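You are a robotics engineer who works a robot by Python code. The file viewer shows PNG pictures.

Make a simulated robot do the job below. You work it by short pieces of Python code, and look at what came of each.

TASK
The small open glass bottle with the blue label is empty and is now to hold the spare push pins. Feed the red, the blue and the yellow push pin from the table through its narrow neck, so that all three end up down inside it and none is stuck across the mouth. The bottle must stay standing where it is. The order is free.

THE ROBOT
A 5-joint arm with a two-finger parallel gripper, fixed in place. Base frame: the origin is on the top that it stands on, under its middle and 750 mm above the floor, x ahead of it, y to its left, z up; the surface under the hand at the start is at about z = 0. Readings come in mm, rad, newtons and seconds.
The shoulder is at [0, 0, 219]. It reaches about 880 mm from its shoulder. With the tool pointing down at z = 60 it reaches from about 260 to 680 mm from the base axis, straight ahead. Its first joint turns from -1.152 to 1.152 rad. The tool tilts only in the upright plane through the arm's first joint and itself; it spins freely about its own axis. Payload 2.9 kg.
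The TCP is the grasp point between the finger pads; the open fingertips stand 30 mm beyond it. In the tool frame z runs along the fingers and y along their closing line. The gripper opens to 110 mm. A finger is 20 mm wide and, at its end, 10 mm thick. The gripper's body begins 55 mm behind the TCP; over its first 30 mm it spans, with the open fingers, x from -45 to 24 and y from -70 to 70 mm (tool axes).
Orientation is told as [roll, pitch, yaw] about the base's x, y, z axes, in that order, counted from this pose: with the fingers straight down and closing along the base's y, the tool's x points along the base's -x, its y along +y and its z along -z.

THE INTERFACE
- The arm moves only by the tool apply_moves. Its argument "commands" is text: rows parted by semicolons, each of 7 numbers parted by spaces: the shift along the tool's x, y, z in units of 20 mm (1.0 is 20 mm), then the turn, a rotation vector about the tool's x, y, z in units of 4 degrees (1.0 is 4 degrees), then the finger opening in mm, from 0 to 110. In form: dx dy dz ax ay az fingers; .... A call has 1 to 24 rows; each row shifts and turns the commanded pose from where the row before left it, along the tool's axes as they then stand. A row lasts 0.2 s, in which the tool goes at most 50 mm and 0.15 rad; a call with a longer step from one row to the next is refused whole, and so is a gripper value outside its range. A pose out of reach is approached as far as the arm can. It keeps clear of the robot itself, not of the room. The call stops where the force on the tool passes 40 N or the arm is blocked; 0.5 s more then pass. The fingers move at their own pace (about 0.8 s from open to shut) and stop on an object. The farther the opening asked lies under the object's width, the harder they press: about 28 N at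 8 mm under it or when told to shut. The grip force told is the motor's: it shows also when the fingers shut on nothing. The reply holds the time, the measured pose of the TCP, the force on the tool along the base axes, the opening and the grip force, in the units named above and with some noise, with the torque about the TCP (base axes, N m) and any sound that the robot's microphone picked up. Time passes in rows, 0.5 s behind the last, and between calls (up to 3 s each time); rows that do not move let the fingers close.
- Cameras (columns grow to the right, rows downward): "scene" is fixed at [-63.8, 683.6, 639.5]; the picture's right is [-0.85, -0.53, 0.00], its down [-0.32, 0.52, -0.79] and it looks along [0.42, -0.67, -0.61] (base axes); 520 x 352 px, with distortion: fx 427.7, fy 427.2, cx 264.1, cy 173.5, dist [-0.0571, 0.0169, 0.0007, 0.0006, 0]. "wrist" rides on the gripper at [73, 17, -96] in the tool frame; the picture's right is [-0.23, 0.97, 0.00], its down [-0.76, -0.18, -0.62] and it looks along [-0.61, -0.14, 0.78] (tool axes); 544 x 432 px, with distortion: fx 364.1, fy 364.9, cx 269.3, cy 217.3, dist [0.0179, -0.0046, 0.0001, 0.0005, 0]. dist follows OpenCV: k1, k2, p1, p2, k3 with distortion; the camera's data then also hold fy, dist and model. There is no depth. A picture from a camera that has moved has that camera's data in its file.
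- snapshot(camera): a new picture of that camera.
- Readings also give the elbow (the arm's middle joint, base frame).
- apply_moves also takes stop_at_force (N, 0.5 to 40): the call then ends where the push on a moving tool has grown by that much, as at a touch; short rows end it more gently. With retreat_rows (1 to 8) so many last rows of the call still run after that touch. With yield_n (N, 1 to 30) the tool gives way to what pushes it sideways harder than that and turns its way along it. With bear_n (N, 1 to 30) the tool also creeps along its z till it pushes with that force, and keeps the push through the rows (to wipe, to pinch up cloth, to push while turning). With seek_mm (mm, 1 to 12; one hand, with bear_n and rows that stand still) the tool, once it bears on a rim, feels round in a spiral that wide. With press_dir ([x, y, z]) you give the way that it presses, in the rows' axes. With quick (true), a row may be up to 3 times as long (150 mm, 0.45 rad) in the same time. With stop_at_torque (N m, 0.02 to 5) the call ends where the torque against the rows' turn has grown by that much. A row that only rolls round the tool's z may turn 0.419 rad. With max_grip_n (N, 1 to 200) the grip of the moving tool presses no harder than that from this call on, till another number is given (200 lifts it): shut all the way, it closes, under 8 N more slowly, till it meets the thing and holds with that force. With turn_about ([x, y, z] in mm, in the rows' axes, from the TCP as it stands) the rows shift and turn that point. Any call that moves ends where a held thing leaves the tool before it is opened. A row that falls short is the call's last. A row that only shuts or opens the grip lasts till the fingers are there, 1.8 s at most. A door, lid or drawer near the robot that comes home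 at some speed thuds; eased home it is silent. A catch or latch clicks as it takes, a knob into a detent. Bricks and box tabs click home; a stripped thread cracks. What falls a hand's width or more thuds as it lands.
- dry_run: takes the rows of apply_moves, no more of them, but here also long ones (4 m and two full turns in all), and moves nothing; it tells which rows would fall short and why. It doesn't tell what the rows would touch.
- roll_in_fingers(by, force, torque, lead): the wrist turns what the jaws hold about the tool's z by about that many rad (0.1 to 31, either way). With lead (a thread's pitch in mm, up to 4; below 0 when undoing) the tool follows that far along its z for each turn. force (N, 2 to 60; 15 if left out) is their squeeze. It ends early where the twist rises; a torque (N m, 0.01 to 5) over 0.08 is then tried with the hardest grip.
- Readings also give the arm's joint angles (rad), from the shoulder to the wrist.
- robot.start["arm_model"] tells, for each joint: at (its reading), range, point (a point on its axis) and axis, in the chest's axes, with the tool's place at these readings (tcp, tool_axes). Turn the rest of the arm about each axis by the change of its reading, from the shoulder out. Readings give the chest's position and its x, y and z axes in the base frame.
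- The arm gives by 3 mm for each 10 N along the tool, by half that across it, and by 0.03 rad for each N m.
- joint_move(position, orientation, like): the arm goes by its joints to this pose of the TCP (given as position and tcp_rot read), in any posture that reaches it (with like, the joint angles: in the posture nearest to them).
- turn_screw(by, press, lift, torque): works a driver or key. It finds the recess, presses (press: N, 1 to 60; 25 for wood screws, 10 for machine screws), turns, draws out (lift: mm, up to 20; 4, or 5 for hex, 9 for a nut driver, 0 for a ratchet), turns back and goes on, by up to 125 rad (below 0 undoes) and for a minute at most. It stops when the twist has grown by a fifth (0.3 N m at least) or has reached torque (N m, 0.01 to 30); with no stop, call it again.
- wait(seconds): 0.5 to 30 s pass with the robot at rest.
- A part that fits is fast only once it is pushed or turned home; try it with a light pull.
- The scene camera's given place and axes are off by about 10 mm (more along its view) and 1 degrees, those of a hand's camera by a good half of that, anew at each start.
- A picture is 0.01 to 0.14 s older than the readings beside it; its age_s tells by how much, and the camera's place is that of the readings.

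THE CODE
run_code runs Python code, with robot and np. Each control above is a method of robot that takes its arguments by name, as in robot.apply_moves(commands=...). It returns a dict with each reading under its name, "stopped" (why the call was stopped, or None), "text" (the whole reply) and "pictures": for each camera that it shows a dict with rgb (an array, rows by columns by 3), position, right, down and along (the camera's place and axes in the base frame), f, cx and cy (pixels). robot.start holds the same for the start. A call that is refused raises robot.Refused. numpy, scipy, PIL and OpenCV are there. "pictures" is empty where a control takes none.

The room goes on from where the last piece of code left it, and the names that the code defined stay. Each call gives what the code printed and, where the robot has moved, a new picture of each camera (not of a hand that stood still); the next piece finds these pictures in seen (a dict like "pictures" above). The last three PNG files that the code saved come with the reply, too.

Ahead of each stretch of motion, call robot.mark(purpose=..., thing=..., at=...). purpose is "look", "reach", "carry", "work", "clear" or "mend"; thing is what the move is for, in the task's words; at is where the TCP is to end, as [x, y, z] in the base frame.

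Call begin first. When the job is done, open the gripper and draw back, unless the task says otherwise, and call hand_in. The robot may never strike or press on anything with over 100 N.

Request:
begin()

```text
The code runs in /workdir/runs/start0.
clock: 0.0
position: [448.8, 88.8, 355.3]
tcp_rot: [0.001, 0.0, -0.001]
force: [0.2, 0.3, -0.2]
ft_torque: [0.0, -0.02, 0.01]
grip_width: 109.8
grasp_force: 0.1
joint angles: [-0.197, 0.267, 0.0, 1.34, 0.0, 1.536, 0.197]
elbow: [115.4, 25.0, 539.4]
chest position: [0.9, -0.7, 220.5]
chest axes: [[1.0, 0.0002, 0.0], [-0.0002, 1.0, 0.0], [0.0, 0.0, 1.0]]
at 0 s; pictures: scene, wrist
```

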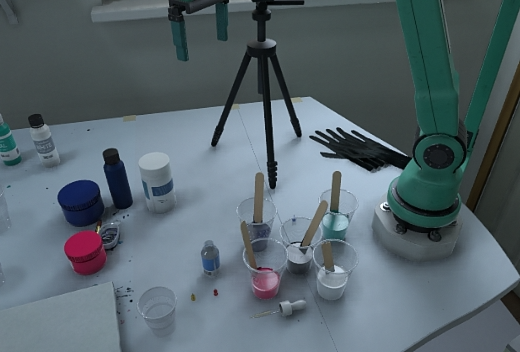

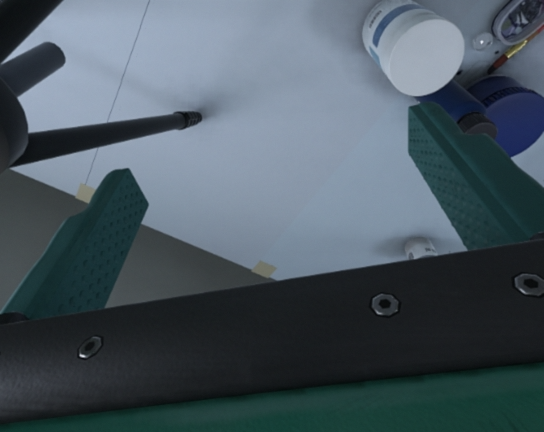

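```python
import cv2, numpy as np
from PIL import Image
s=robot.start
print({k:(v if k not in('pictures',) else None) for k,v in s.items()})
for c,p in s['pictures'].items():
    print(c,{k:v for k,v in p.items() if k!='rgb'})
im=s['pictures']['scene']['rgb']
Image.fromarray(im).resize((1560,1056),Image.LANCZOS).save('a.png')
Image.fromarray(im[200:340,140:360]).resize((1540,980),Image.BICUBIC).save('b.png')
```

```text
{'stopped': None, 'text': 'clock: 0.0\nposition: [448.8, 88.8, 355.3]\ntcp_rot: [0.001, 0.0, -0.001]\nforce: [0.2, 0.3, -0.2]\nft_torque: [0.0, -0.02, 0.01]\ngrip_width: 109.8\ngrasp_force: 0.1\njoint angles: [-0.197, 0.267, 0.0, 1.34, 0.0, 1.536, 0.197]\nelbow: [115.4, 25.0, 539.4]\nchest position: [0.9, -0.7, 220.5]\nchest axes: [[1.0, 0.0002, 0.0], [-0.0002, 1.0, 0.0], [0.0, 0.0, 1.0]]', 'clock': 0.0, 'position': [448.8, 88.8, 355.3], 'tcp_rot': [0.001, 0.0, -0.001], 'force': [0.2, 0.3, -0.2], 'ft_torque': [0.0, -0.02, 0.01], 'grip_width': 109.8, 'grasp_force': 0.1, 'joint angles': [-0.197, 0.267, 0.0, 1.34, 0.0, 1.536, 0.197], 'elbow': [115.4, 25.0, 539.4], 'chest position': [0.9, -0.7, 220.5], 'chest axes': [[1.0, 0.0002, 0.0], [-0.0002, 1.0, 0.0], [0.0, 0.0, 1.0]], 'pictures': None, 'arm_model': {'at': [-0.19687, 0.26634, 0.0, 1.34006, 0.0, 1.53502, 0.1967], 'range': [[-1.11701, 1.11701], [-1.46608, 2.05949], [0.0, 0.0], [0.03491, 2.56563], [0.0, 0.0], [-1.8675, 2.16421], [-3.00197, 3.00197]], 'point': [[0.0, 0.0, -119.0], [0.0, 0.0, 0.0], [26.3, 5.3, 98.4], [115.3, 23.0, 320.4], [222.9, 44.5, 345.6], [449.5, 89.7, 337.3], [449.5, 89.7, 271.3]], 'axis': [[0.0, 0.0, -1.0], [-0.1957, 0.9807, 0.0], [0.0, 0.0, 0.0], [-0.1957, 0.9807, 0.0], [0.0, 0.0, 0.0], [-0.1957, 0.9807, 0.0], [0.0001, 0.0, -1.0]], 'slides': [False, False, False, False, False, False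, False], 'tcp': [449.5, 89.7, 136.3], 'tool_axes': [[-1.0, -0.0003, -0.0001], [-0.0003, 1.0, 0.0], [0.0001, 0.0, -1.0]]}}
scene {'position': array([-63.8, 683.6, 639.5]), 'right': array([-0.8499, -0.5269,  0.    ]), 'down': array([-0.3211,  0.5179, -0.7929]), 'along': array([ 0.4178, -0.6739, -0.6094]), 'f': 427.7, 'cx': 264.1, 'cy': 173.5, 'fy': 427.2, 'dist': array([-0.0571,  0.0169,  0.0007,  0.0006,  0.    ]), 'model': 'radial', 'age_s': 0.023}
wrist {'position': array([375.5, 106.4, 450.6]), 'right': array([ 2.272e-01,  9.738e-01, -4.000e-04]), 'down': array([ 0.7625, -0.1777,  0.6221]), 'along': array([ 0.6057, -0.1416, -0.7829]), 'f': 364.1, 'cx': 269.3, 'cy': 217.3, 'fy': 364.9, 'dist': array([ 0.0179, -0.0046,  0.0001,  0.0005,  0.    ]), 'model': 'radial', 'age_s': 0.037}
at 0 s; pictures: a.png, b.png
```

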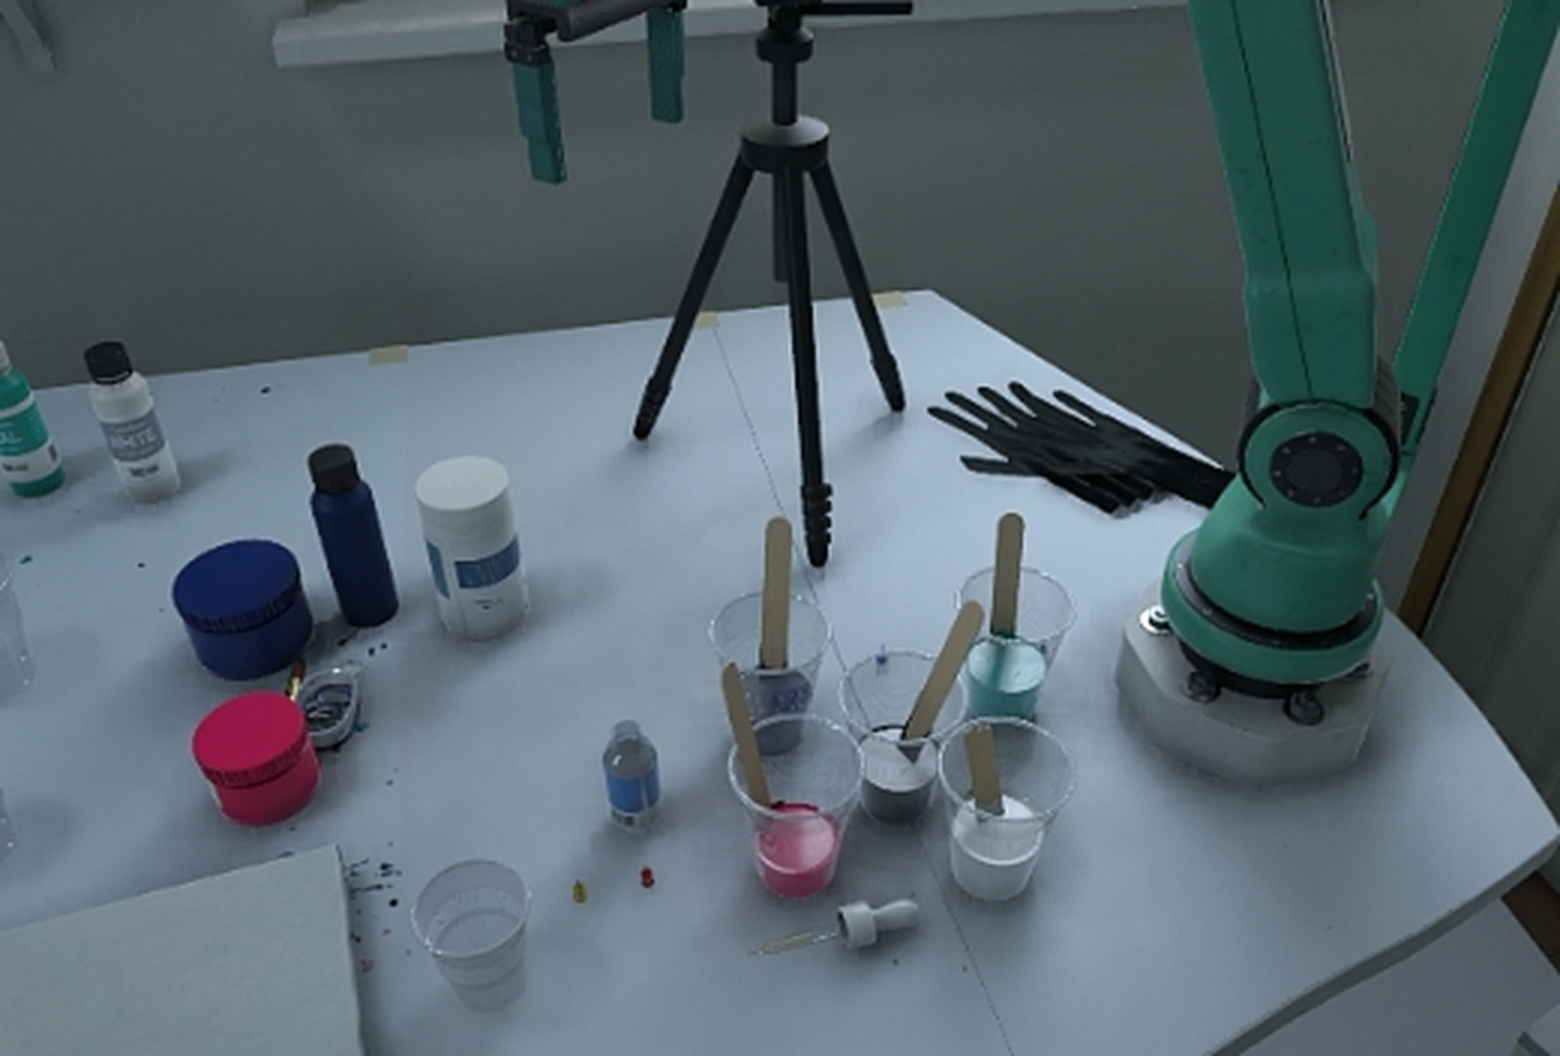

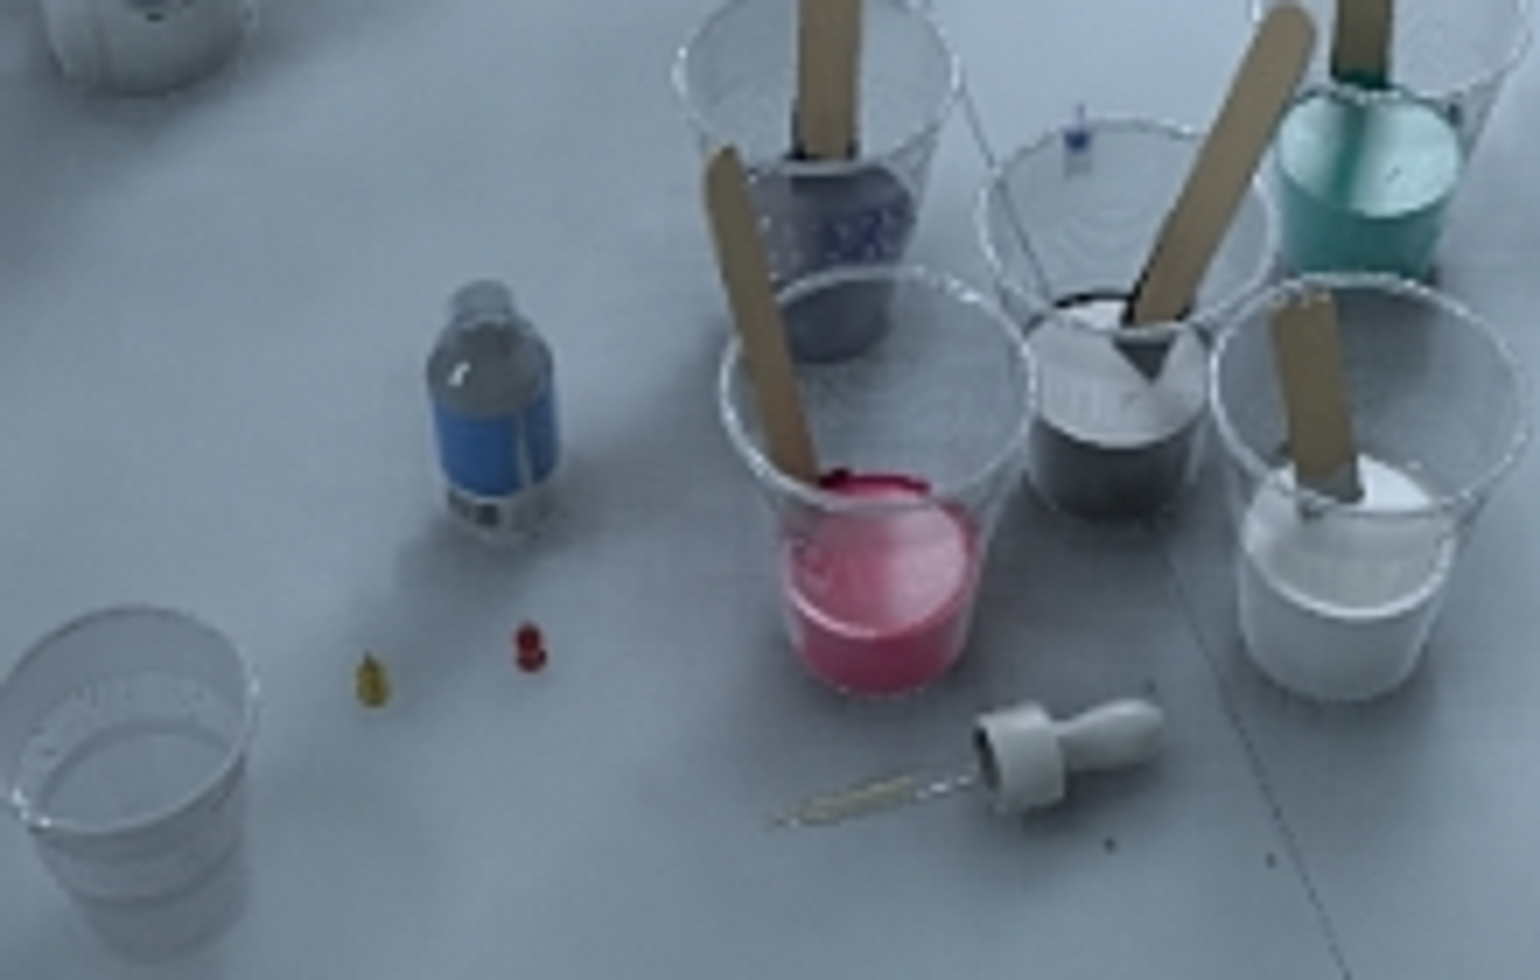

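```python
from scipy.spatial.transform import Rotation as Rot
def K(p): return np.array([[p['f'],0,p['cx']],[0,p['fy'],p['cy']],[0,0,1.]])
def Rc(p): return np.array([p['right'],p['down'],p['along']]).T
def ray(p,u,v):
    n=cv2.undistortPoints(np.array([[[u,v]]],float),K(p),np.array(p['dist'],float))[0,0]
    d=Rc(p)@np.array([n[0],n[1],1.]); return np.array(p['position'],float),d/np.linalg.norm(d)
def onz(p,u,v,z=0):
    o,d=ray(p,u,v); return o+d*(z-o[2])/d[2]
def proj(p,X):
    X=np.atleast_2d(np.array(X,float)); c=(X-p['position'])@Rc(p)
    return cv2.projectPoints(c,np.zeros(3),np.zeros(3),K(p),np.array(p['dist'],float))[0][:,0]
def snap(cam,n=6):
    ps=[robot.snapshot(camera=cam)['pictures'][cam] for i in range(n)]
    p=dict(ps[-1]); p['rgb']=np.mean([q['rgb'].astype(float) for q in ps],0)
    for k in('position','right','down','along'): p[k]=np.mean([q[k] for q in ps],0)
    return p
def crop(p,x0,y0,x1,y1,sc,name,gain=1.0,pts=None):
    a=np.clip(p['rgb'][y0:y1,x0:x1].astype(np.float32)*gain,0,255)
    a=cv2.resize(a,None,fx=sc,fy=sc,interpolation=cv2.INTER_CUBIC)
    a=np.ascontiguousarray(np.clip(a,0,255).astype(np.uint8))
    if pts is not None:
        for u,v in pts: cv2.circle(a,(int(round((u-x0+.5)*sc-.5)),int(round((v-y0+.5)*sc-.5))),2,(255,0,255),-1)
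    if name: Image.fromarray(a).save(name)
    return a
S0=snap('scene',10)
np.set_printoptions(precision=2,suppress=True)
for n,(u,v,z) in dict(red=(215.3,292.3,4),yel=(192.7,297,4),blue=(293.4,219.6,4),bottle=(211,270,0),bmouth=(208.5,242.3,70),
   pink=(265,289,0),grey=(258,243,0),silver=(299,265,0),white=(331,290,0),teal=(333,234,0),empty=(162,326,0),tripod=(272.5,187,0),tripod2=(213,145,0),tripod3=(299,136,0),wjar=(161,203,0),drop=(290,309,5),pinkjar=(88,262,0),bluebot=(122,202,0)).items():
    print(n,onz(S0,u,v,z))
crop(S0,180,230,240,310,14,'a.png',1.4)
crop(S0,270,200,320,240,20,'b.png',1.3)
```

```text
red [261.69 325.07   4.  ]
yel [289.71 354.64   4.  ]
blue [233.25  85.51   4.  ]
bottle [301.65 285.82   0.  ]
bmouth [304.41 280.72  70.  ]
pink [191.31 269.07   0.  ]
grey [263.2  179.64   0.  ]
silver [165.34 186.69   0.  ]
white [ 88.04 207.99   0.  ]
teal [144.41  76.39   0.  ]
empty [298.45 426.33   0.  ]
tripod [330.27  10.41   0.  ]
tripod2 [557.9  -58.23   0.  ]
tripod3 [ 382.43 -219.77    0.  ]
wjar [514.97 192.16   0.  ]
drop [130.3  285.58   5.  ]
pinkjar [517.37 398.45   0.  ]
bluebot [593.09 236.85   0.  ]
at 0 s; pictures: a.png, b.png
```

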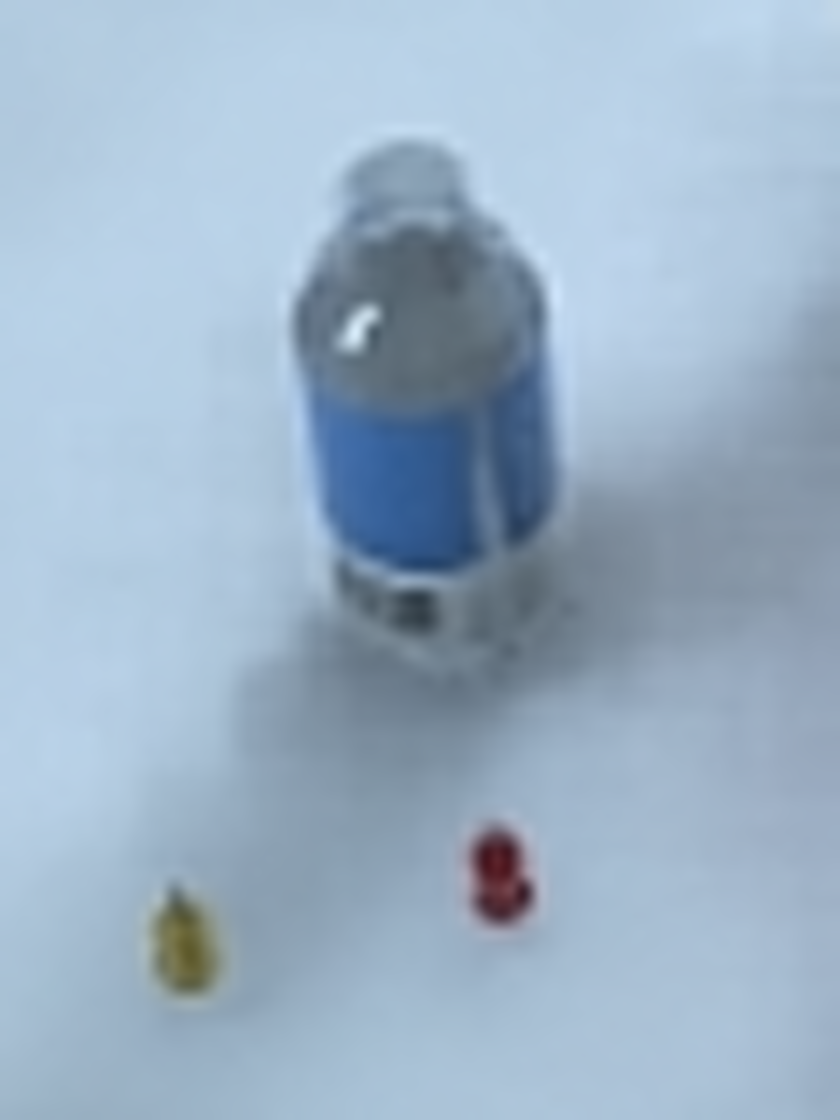

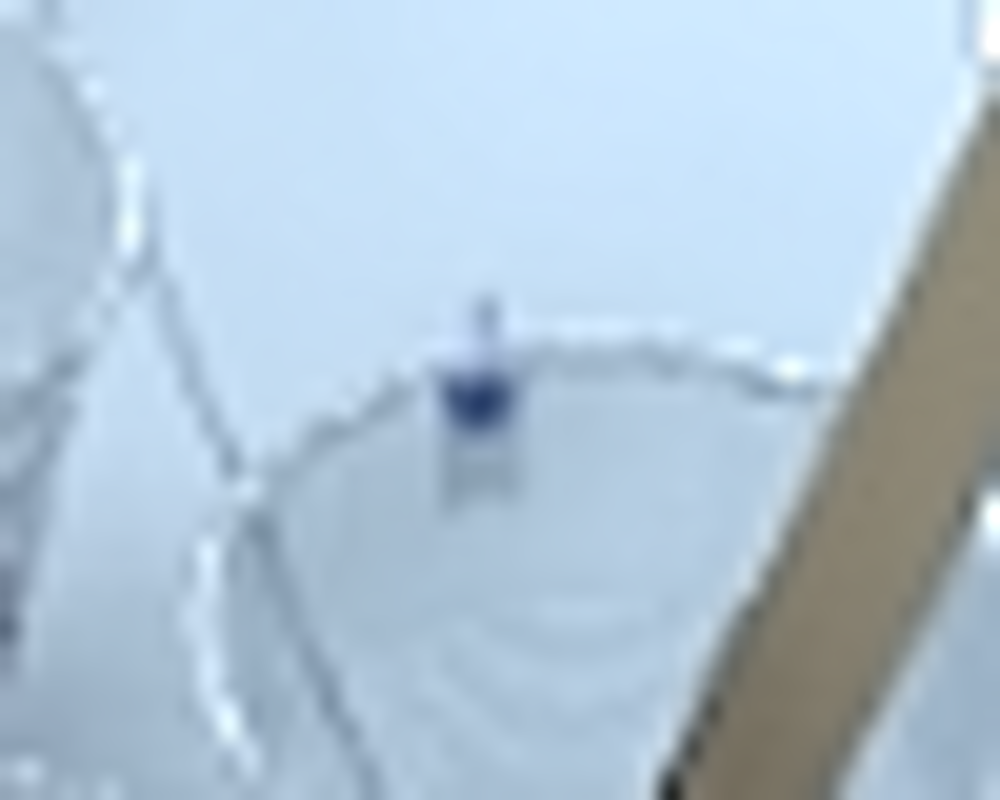

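```python
def over(p,uv,xy):
    o,d=ray(p,*uv); t=np.dot(np.array(xy[:2])-o[:2],d[:2])/np.dot(d[:2],d[:2]); return o+t*d,t
for n,(b,t,w) in dict(pink=((265,288),(265,255.3),44),grey=((257,242),(256.5,210.5),40.5),silver=((298.5,264.5),(301,231.7),42),white=((330.5,289.5),(335.3,256),45),teal=((333,233),(338,203),40),empty=((161.5,326),(157.5,302),39),bottle=((211.5,270.5),(208.5,243),9)).items():
    B=onz(S0,*b); T,dist=over(S0,t,B); zc=(T-S0['position'])@S0['along']
    print(n,B,T,'dia',w*zc/427.7)
for n,uv in dict(pink=(243.5,222),grey=(259,174),silver=(323.5,202),teal=(336.5,172),white=(326,243)).items():
    print(n,[onz(S0,*uv,z) for z in(120,135,150)])
print(proj(S0,[[448.8,88.8+60,325.3],[448.8,88.8-60,325.3],[0,0,0],[0,0,219]]))
R0=np.diag([-1.,1,-1])
def Rtool(rpy): return Rot.from_euler('xyz',rpy).as_matrix()@R0
def row(Pa,Ra,Pb,Rb,g):
    d=Ra.T@(np.array(Pb)-Pa)/20; r=np.degrees(Rot.from_matrix(Ra.T@Rb).as_rotvec())/4
    return ' '.join('%.4f'%x for x in[*d,*r])+' %.1f'%g
P=np.array(s['position']);R=Rtool([0,0,0])
for tgt,yaw in (((233,85,32),0),((245,90,32),0),((233,85,120),0),((233,85,200),0),((262,325,32),-1.5),((290,355,32),-1.5),((290,355,32),2.5)):
    print(tgt,yaw,robot.dry_run(commands=row(P,R,tgt,Rtool([0,0,yaw]),30))['text'])
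W0=snap('wrist',6)
crop(W0,0,0,544,432,2.5,'a.png',1.3)
```

```text
pink [192.48 267.17   0.  ] [192.56 267.22  88.73] dia 74.4147517666045
grey [266.41 178.38   0.  ] [266.46 178.41  86.68] dia 77.20424175435475
silver [166.75 186.1    0.  ] [166.72 186.09  89.26] dia 75.30950570520972
white [ 89.28 207.45   0.  ] [ 89.94 207.67  90.61] dia 75.69706069026395
teal [145.62  73.74   0.  ] [144.2   73.25  83.59] dia 78.27774018050272
empty [299.17 426.78   0.  ] [297.09 423.88  65.31] dia 61.614804575159106
bottle [300.11 286.28   0.  ] [299.79 285.99  75.53] dia 16.067069122336655
pink [array([249.84, 245.66, 120.  ]), array([240.78, 258.31, 135.  ]), array([231.73, 270.95, 150.  ])]
grey [array([300.13, 115.85, 120.  ]), array([289.62, 132.25, 135.  ]), array([279.11, 148.64, 150.  ])]
silver [array([154.41, 124.7 , 120.  ]), array([148.11, 140.84, 135.  ]), array([141.81, 156.98, 150.  ])]
teal [array([171.61,  28.4 , 120.  ]), array([164.81,  47.32, 135.  ]), array([158.01,  66.24, 150.  ])]
white [array([106.53, 215.28, 120.  ]), array([101.61, 228.81, 135.  ]), array([ 96.7 , 242.33, 150.  ])]
[[178.76  66.89]
 [218.63  45.91]
 [412.26 237.63]
 [438.56 150.15]]
(233, 85, 32) 0 every row is in reach
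(245, 90, 32) 0 every row is in reach
(233, 85, 120) 0 every row is in reach
(233, 85, 200) 0 every row is in reach
(262, 325, 32) -1.5 every row is in reach
(290, 355, 32) -1.5 every row is in reach
(290, 355, 32) 2.5 every row is in reach
at 0 s; pictures: scene, wrist, a.png
```

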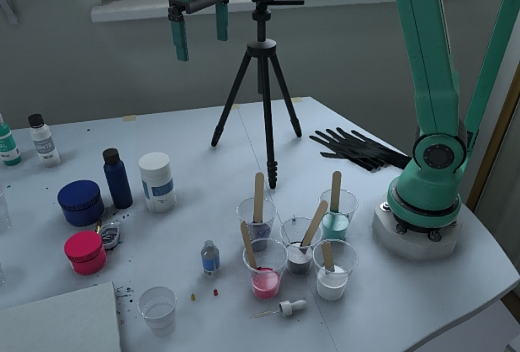

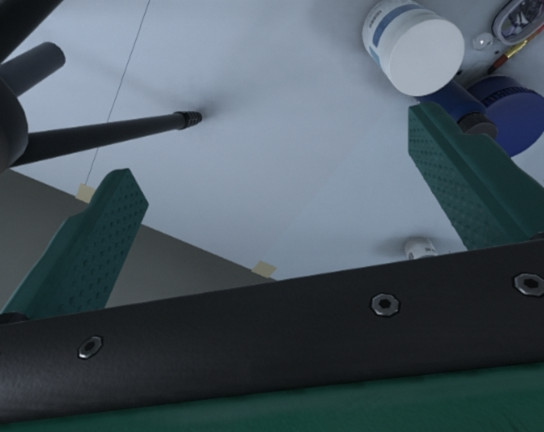

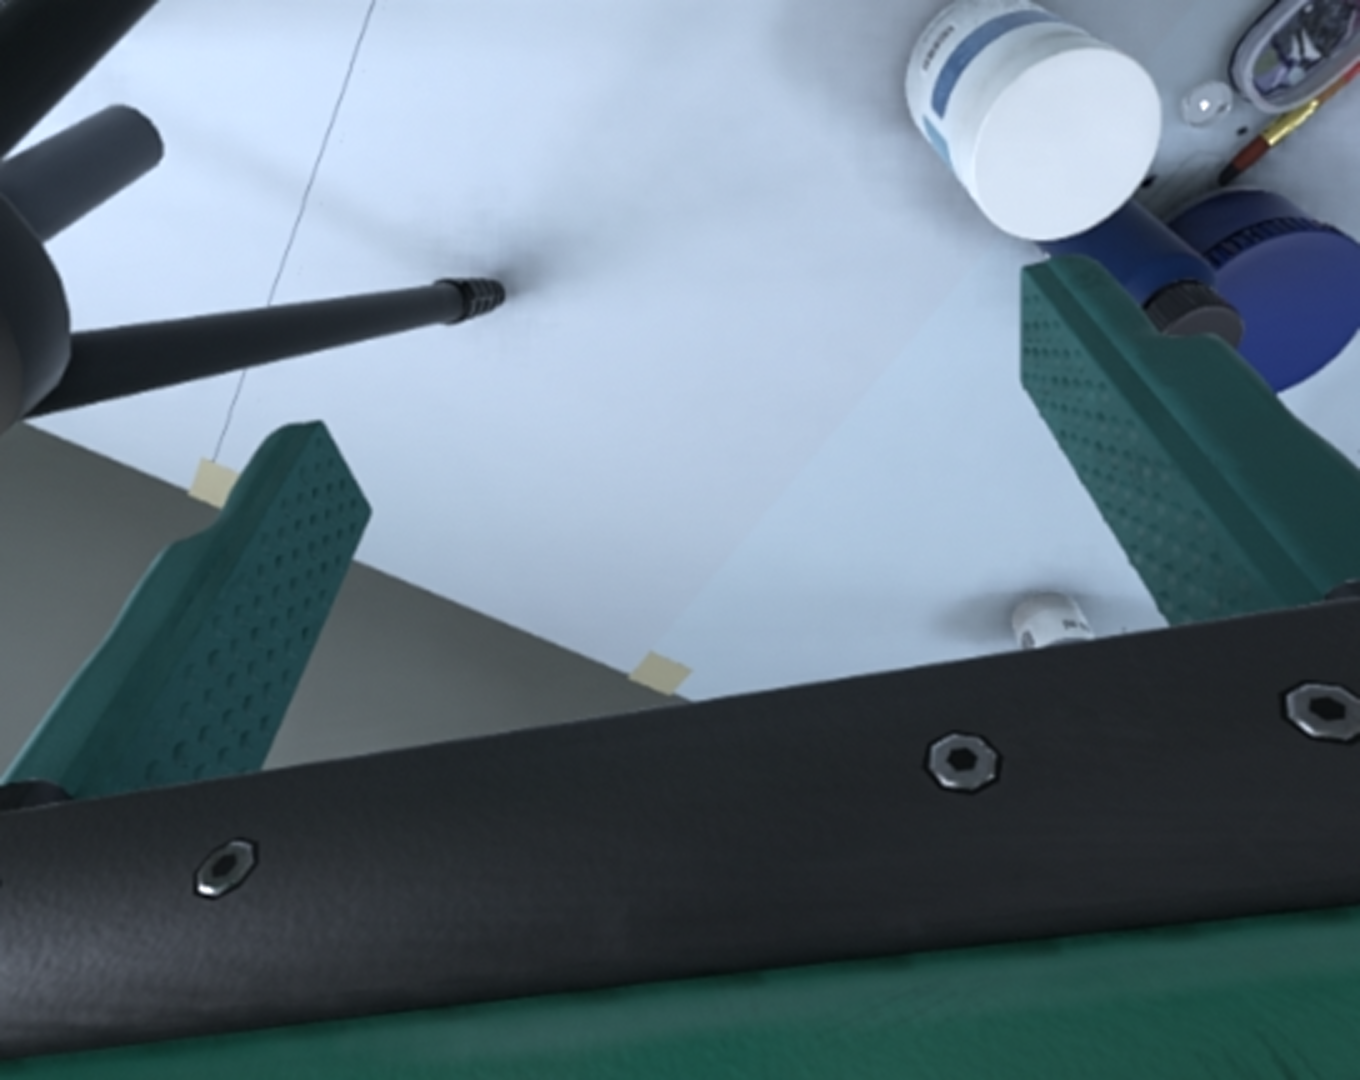

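```python
from scipy.interpolate import PchipInterpolator
cur=dict(P=np.array(s['position'],float),yaw=0.0,g=110.)
def rows_from(poses,P,R):
    out=[]
    for (p,r,g) in poses:
        out.append(row(P,R,p,r,g)); P=np.array(p,float);R=r
    return out
def plan(wps,vmax=42,wmax=0.14,gfrac=(0,1),ramp=2.0,minrows=3):
    # wps: list of (x,y,z,yaw_deg,g); smooth path from cur
    A=np.array([[*cur['P'],cur['yaw'],cur['g']]]+[list(w) for w in wps],float)
    seg=np.maximum(np.linalg.norm(np.diff(A[:,:3],axis=0),axis=1)/vmax,np.abs(np.radians(np.diff(A[:,3])))/wmax)+1e-6
    t=np.r_[0,np.cumsum(seg)]; f=PchipInterpolator(t,A)
    tt=np.linspace(0,t[-1],600); B=f(tt)
    c=np.r_[0,np.cumsum(np.maximum(np.linalg.norm(np.diff(B[:,:3],axis=0),axis=1)/vmax,np.abs(np.radians(np.diff(B[:,3])))/wmax)+1e-9)]
    n=minrows
    while True:
        i=np.arange(n); v=np.minimum(1,np.minimum((i+.7)/(ramp+.2),(n-i-.5)/(ramp+.5)))
        if v.sum()>=c[-1]: break
        n+=1
    u=np.cumsum(v)/v.sum()*c[-1]
    return f(np.interp(u,c,tt))
def go(wps,dry=False,hold=0,kw={},**k):
    Q=plan(wps,**k)
    poses=[(q[:3],Rtool([0,0,np.radians(q[3])]),q[4]) for q in Q]; poses+= [poses[-1]]*hold
    rs=rows_from(poses,cur['P'],Rtool([0,0,np.radians(cur['yaw'])]))
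    assert len(rs)<=24,len(rs)
    d=robot.dry_run(commands=';'.join(rs))['text']
    if dry or 'every row is in reach' not in d: print(len(rs),d); return None
    r=robot.apply_moves(commands=';'.join(rs),**kw)
    cur.update(P=Q[-1,:3].copy(),yaw=Q[-1,3],g=Q[-1,4])
    print(len(rs),'rows; stopped:',r['stopped']); print(r['text'].split('elbow')[0])
    return r
def snapr(cam,n=8):
    rs=[robot.snapshot(camera=cam) for i in range(n)]
    ps=[r['pictures'][cam] for r in rs]
    p=dict(ps[-1]); p['rgb']=np.mean([q['rgb'].astype(float) for q in ps],0)
    for k in('position','right','down','along'): p[k]=np.mean([q[k] for q in ps],0)
    return p
print(robot.snapshot(camera='wrist')['text'])
robot.mark(purpose='reach',thing='yellow push pin',at=[305,365,220])
r=go([(305,365,220,-110,110)])
W1=snapr('wrist');S1=snapr('scene');r1=r
crop(W1,0,0,544,432,2.5,'a.png',1.3);crop(S1,0,0,520,352,3,'b.png',1.3);
```

```text
taken
16 rows; stopped: None
clock: 3.8
position: [304.8, 365.4, 220.9]
tcp_rot: [-0.001, -0.004, -1.915]
force: [0.0, 0.6, 0.4]
ft_torque: [-0.01, 0.02, 0.0]
grip_width: 109.8
grasp_force: 0.0
joint angles: [-0.878, 0.377, 0.0, 1.583, 0.0, 1.185, 2.794]
at 4 s; pictures: scene, wrist, a.png, b.png
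```

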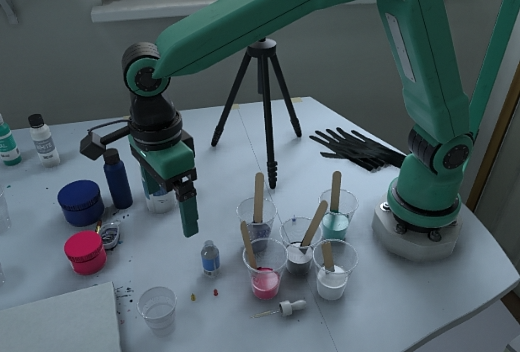

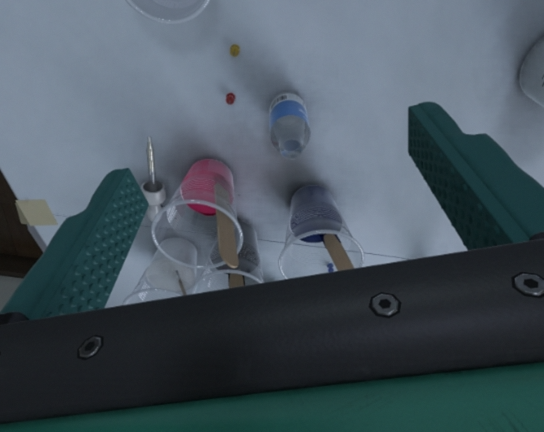

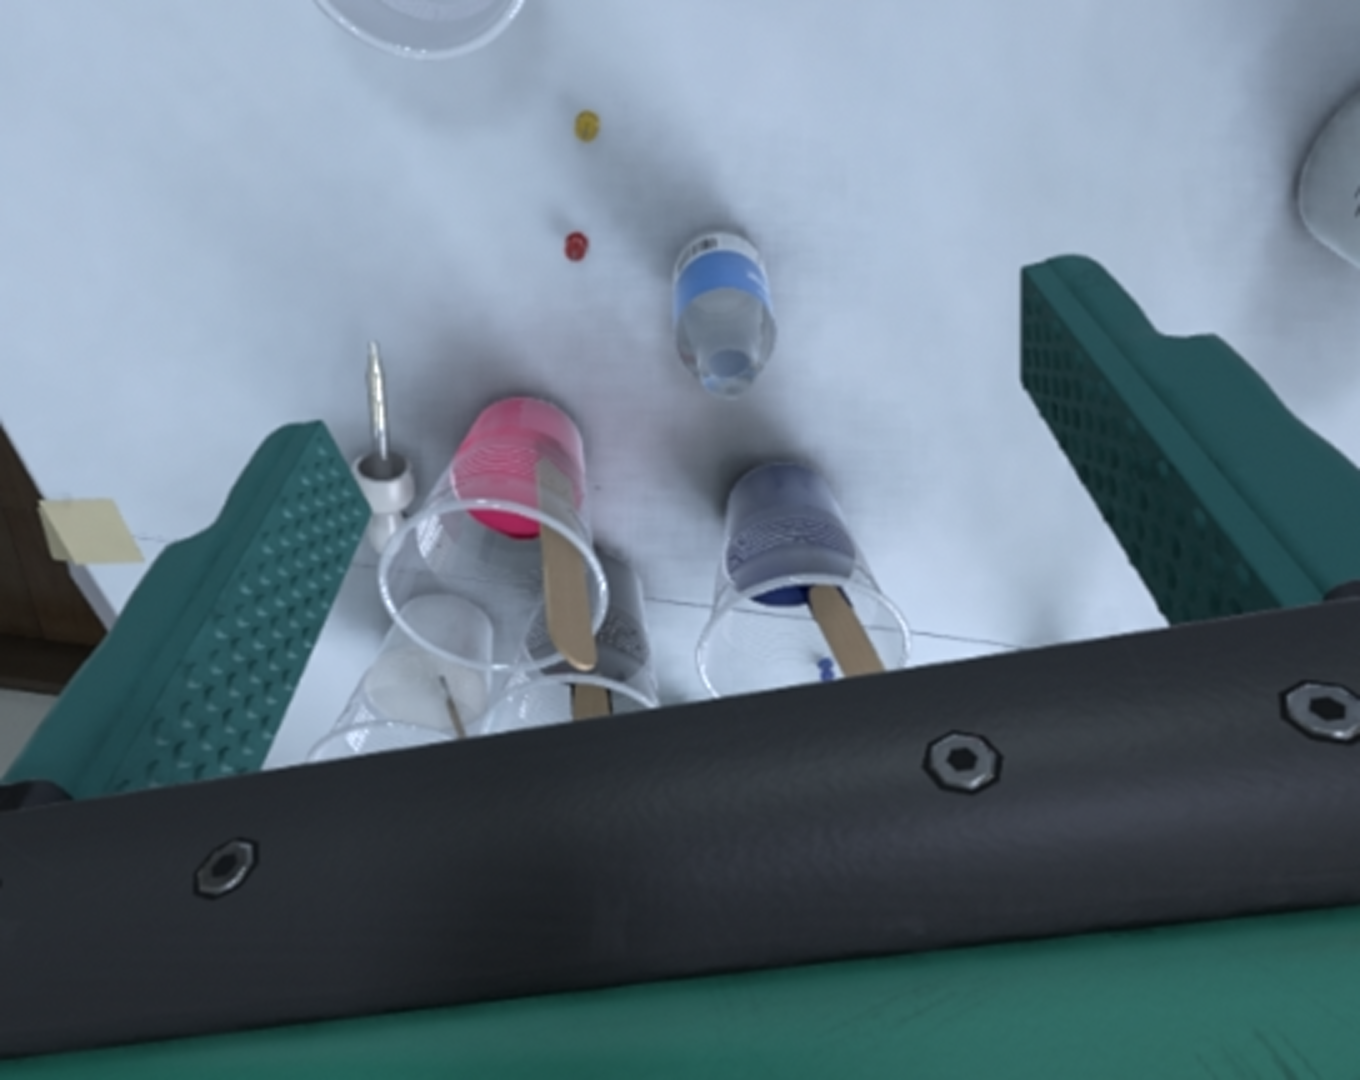

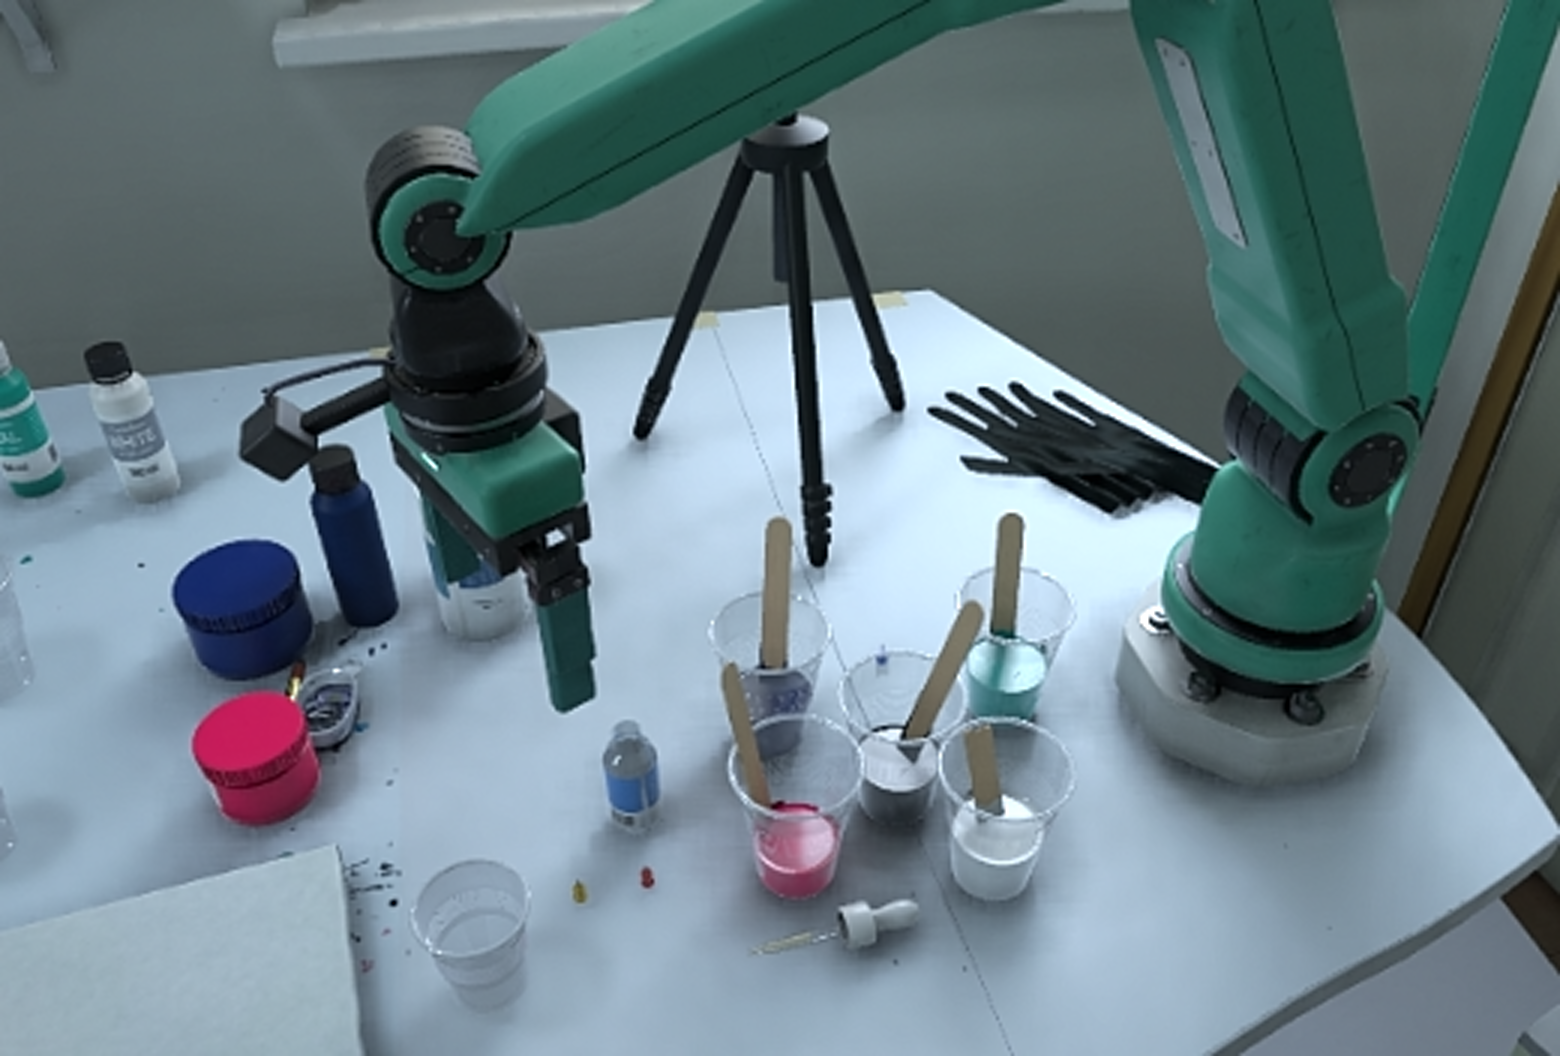

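```python
crop(W1,210,35,330,170,8,'a.png',1.3)
crop(W1,140,150,380,310,6,'b.png',1.3)
a=crop(W1,100,160,160,220,10,None,1.6);b=crop(W1,395,95,455,165,10,None,1.6)
Image.fromarray(np.hstack([np.vstack([a,np.zeros((100,600,3),np.uint8)]),b])).save('c.png')
for n,(u,v,z) in dict(yel=(234.5,49.8,6),red=(230,98,6),blue=(330,268,6),mouth=(290.5,148.5,75),stick=(231,266,135)).items(): print(n,onz(W1,u,v,z))
Pm=np.array(r1['position']);Rm=Rtool(r1['tcp_rot'])
print(proj(W1,[Pm+Rm@np.array(v) for v in([10,-55,30],[-10,-55,30],[10,55,30],[-10,55,30])]))
print(Rm.T@(W1['position']-Pm)); print(np.array2string(Rm.T@Rc(W1),precision=4))
print([robot.snapshot(camera='wrist')['pictures']['wrist']['position'] for i in range(4)])
print(robot.snapshot(camera='wrist').keys())
```

```text
yel [277.89 377.54   6.  ]
red [251.49 348.39   6.  ]
blue [227.05 111.22   6.  ]
mouth [286.85 311.59  75.  ]
stick [217.19 283.49 135.  ]
[[133.58 171.21]
 [154.66 209.84]
 [416.67 110.04]
 [415.78 158.28]]
[ 72.31  15.7  -95.91]
[[-0.2301 -0.7606 -0.6071]
 [ 0.9732 -0.1797 -0.1436]
 [ 0.0001 -0.6239  0.7816]]
[array([344.2, 428.5, 316.5]), array([344.2, 428.5, 316.5]), array([344.2, 428.5, 316.5]), array([344.2, 428.5, 316.5])]
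dict_keys(['stopped', 'text', 'taken', 'pictures'])
at 4 s; pictures: a.png, b.png, c.png
```

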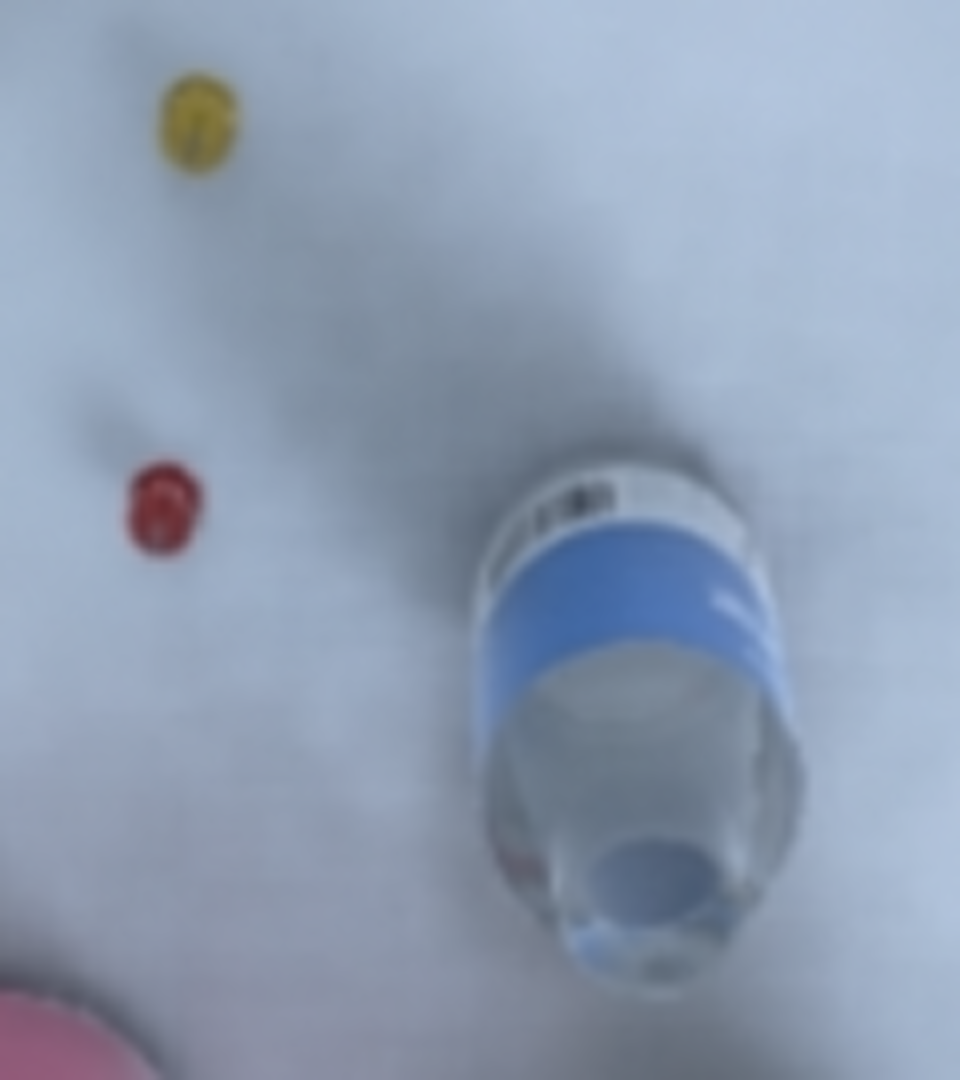

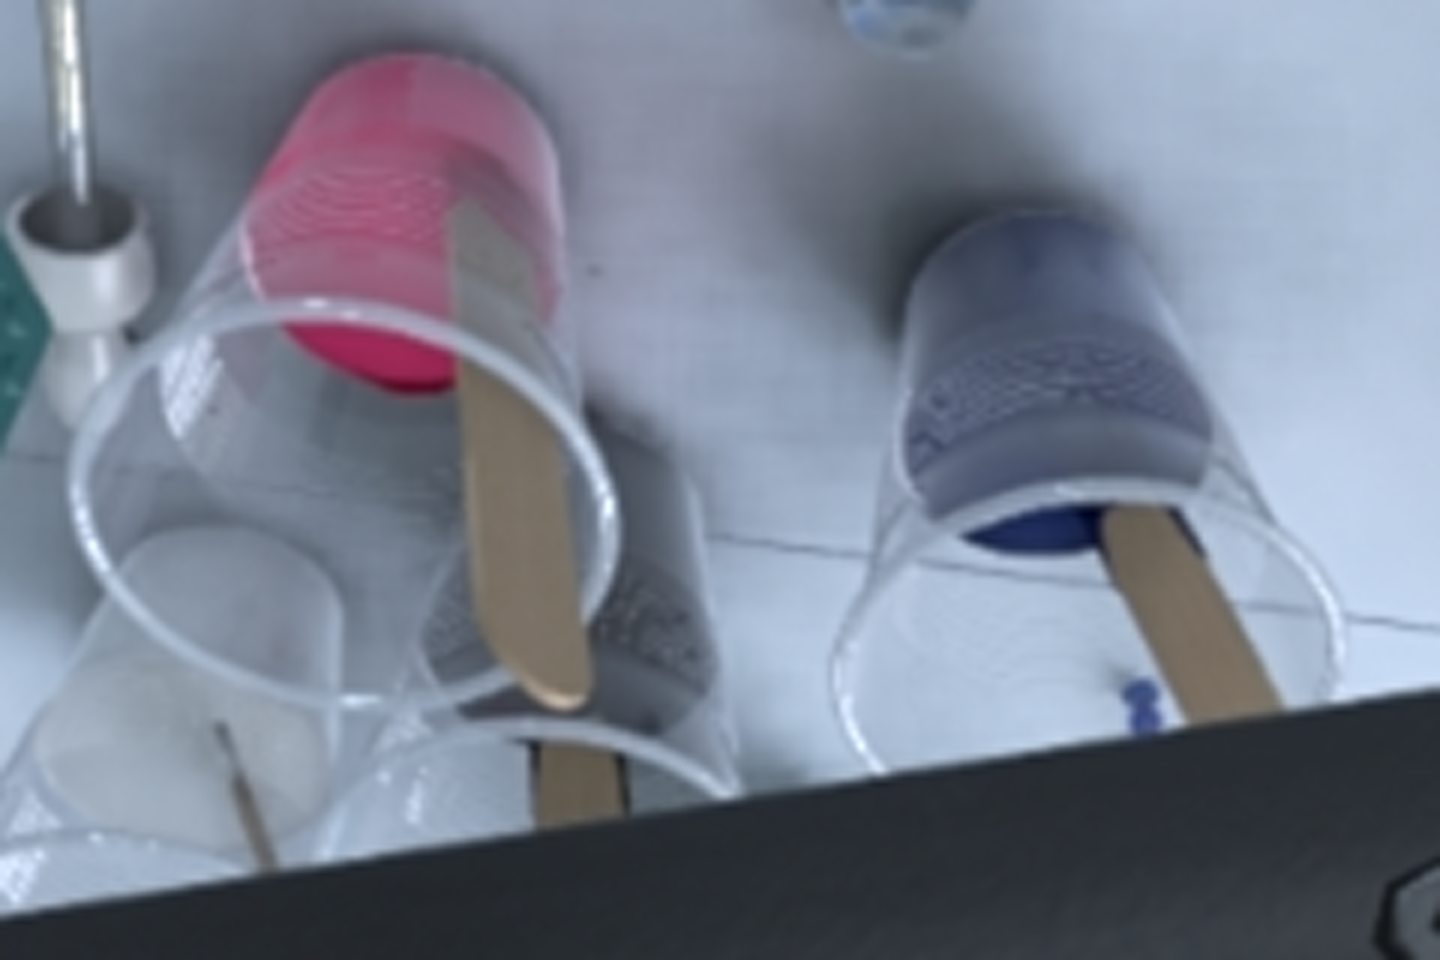

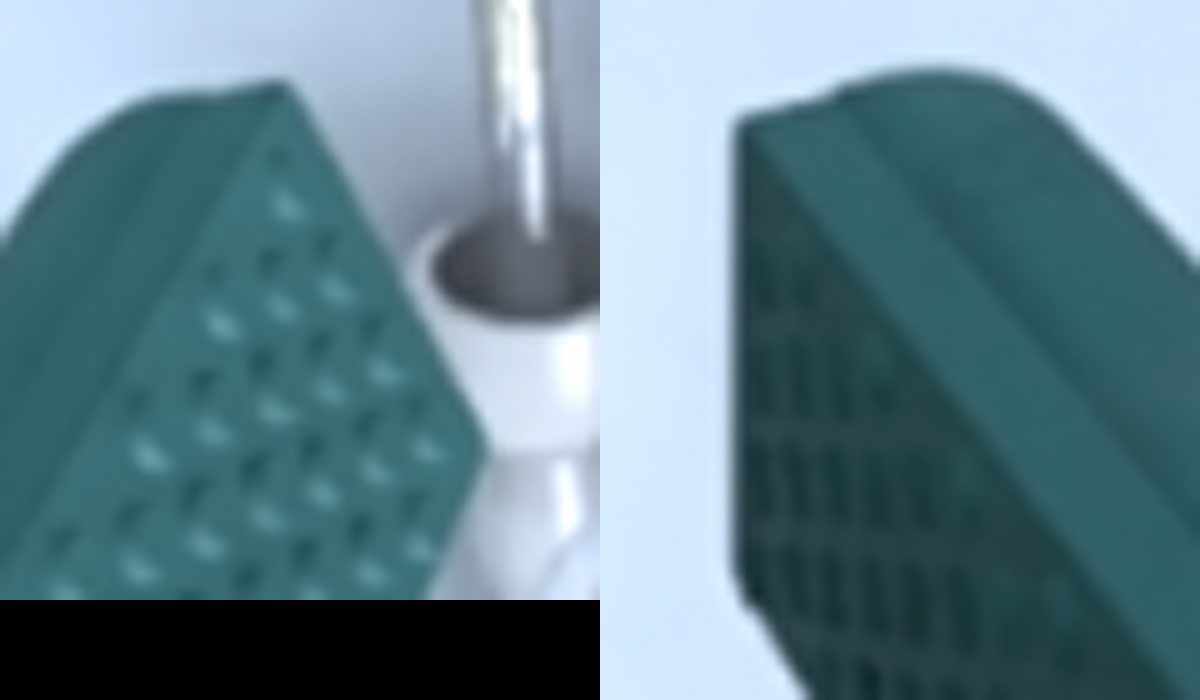

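```python
from scipy.optimize import least_squares
ang=np.arctan2(0.2273,0.9738); el=np.arccos(0.783)
al=np.array([-np.sin(el)*np.cos(ang),-np.sin(el)*np.sin(ang),np.cos(el)]); ri=np.array([-np.sin(ang),np.cos(ang),0]); dn=np.cross(al,ri)
Rmount=np.array([ri,dn,al]).T; tmount=np.array([73,17,-96.])
def toolpose(p):
    R=Rot.from_matrix(Rc(p)@Rmount.T).as_matrix(); return p['position']-R@tmount,R
for w in(W0,W1):
    P_,R_=toolpose(w); print(P_,np.degrees(Rot.from_matrix(R_@R0).as_euler('xyz')))
a=crop(S0,160,20,240,70,10,None,1.8);b=crop(S1,135,175,215,245,10,None,1.8)
Image.fromarray(np.vstack([a,b])).save('a.png')
crop(S0,110,85,310,175,7,'b.png',1.2)
crop(S0,225,160,365,325,7,'c.png',1.3);
```

```text
[448.5   89.37 354.61] [-0.02 -0.    0.01]
[303.04 365.12 220.99] [  -0.09   -0.36 -109.88]
at 4 s; pictures: a.png, b.png, c.png
```

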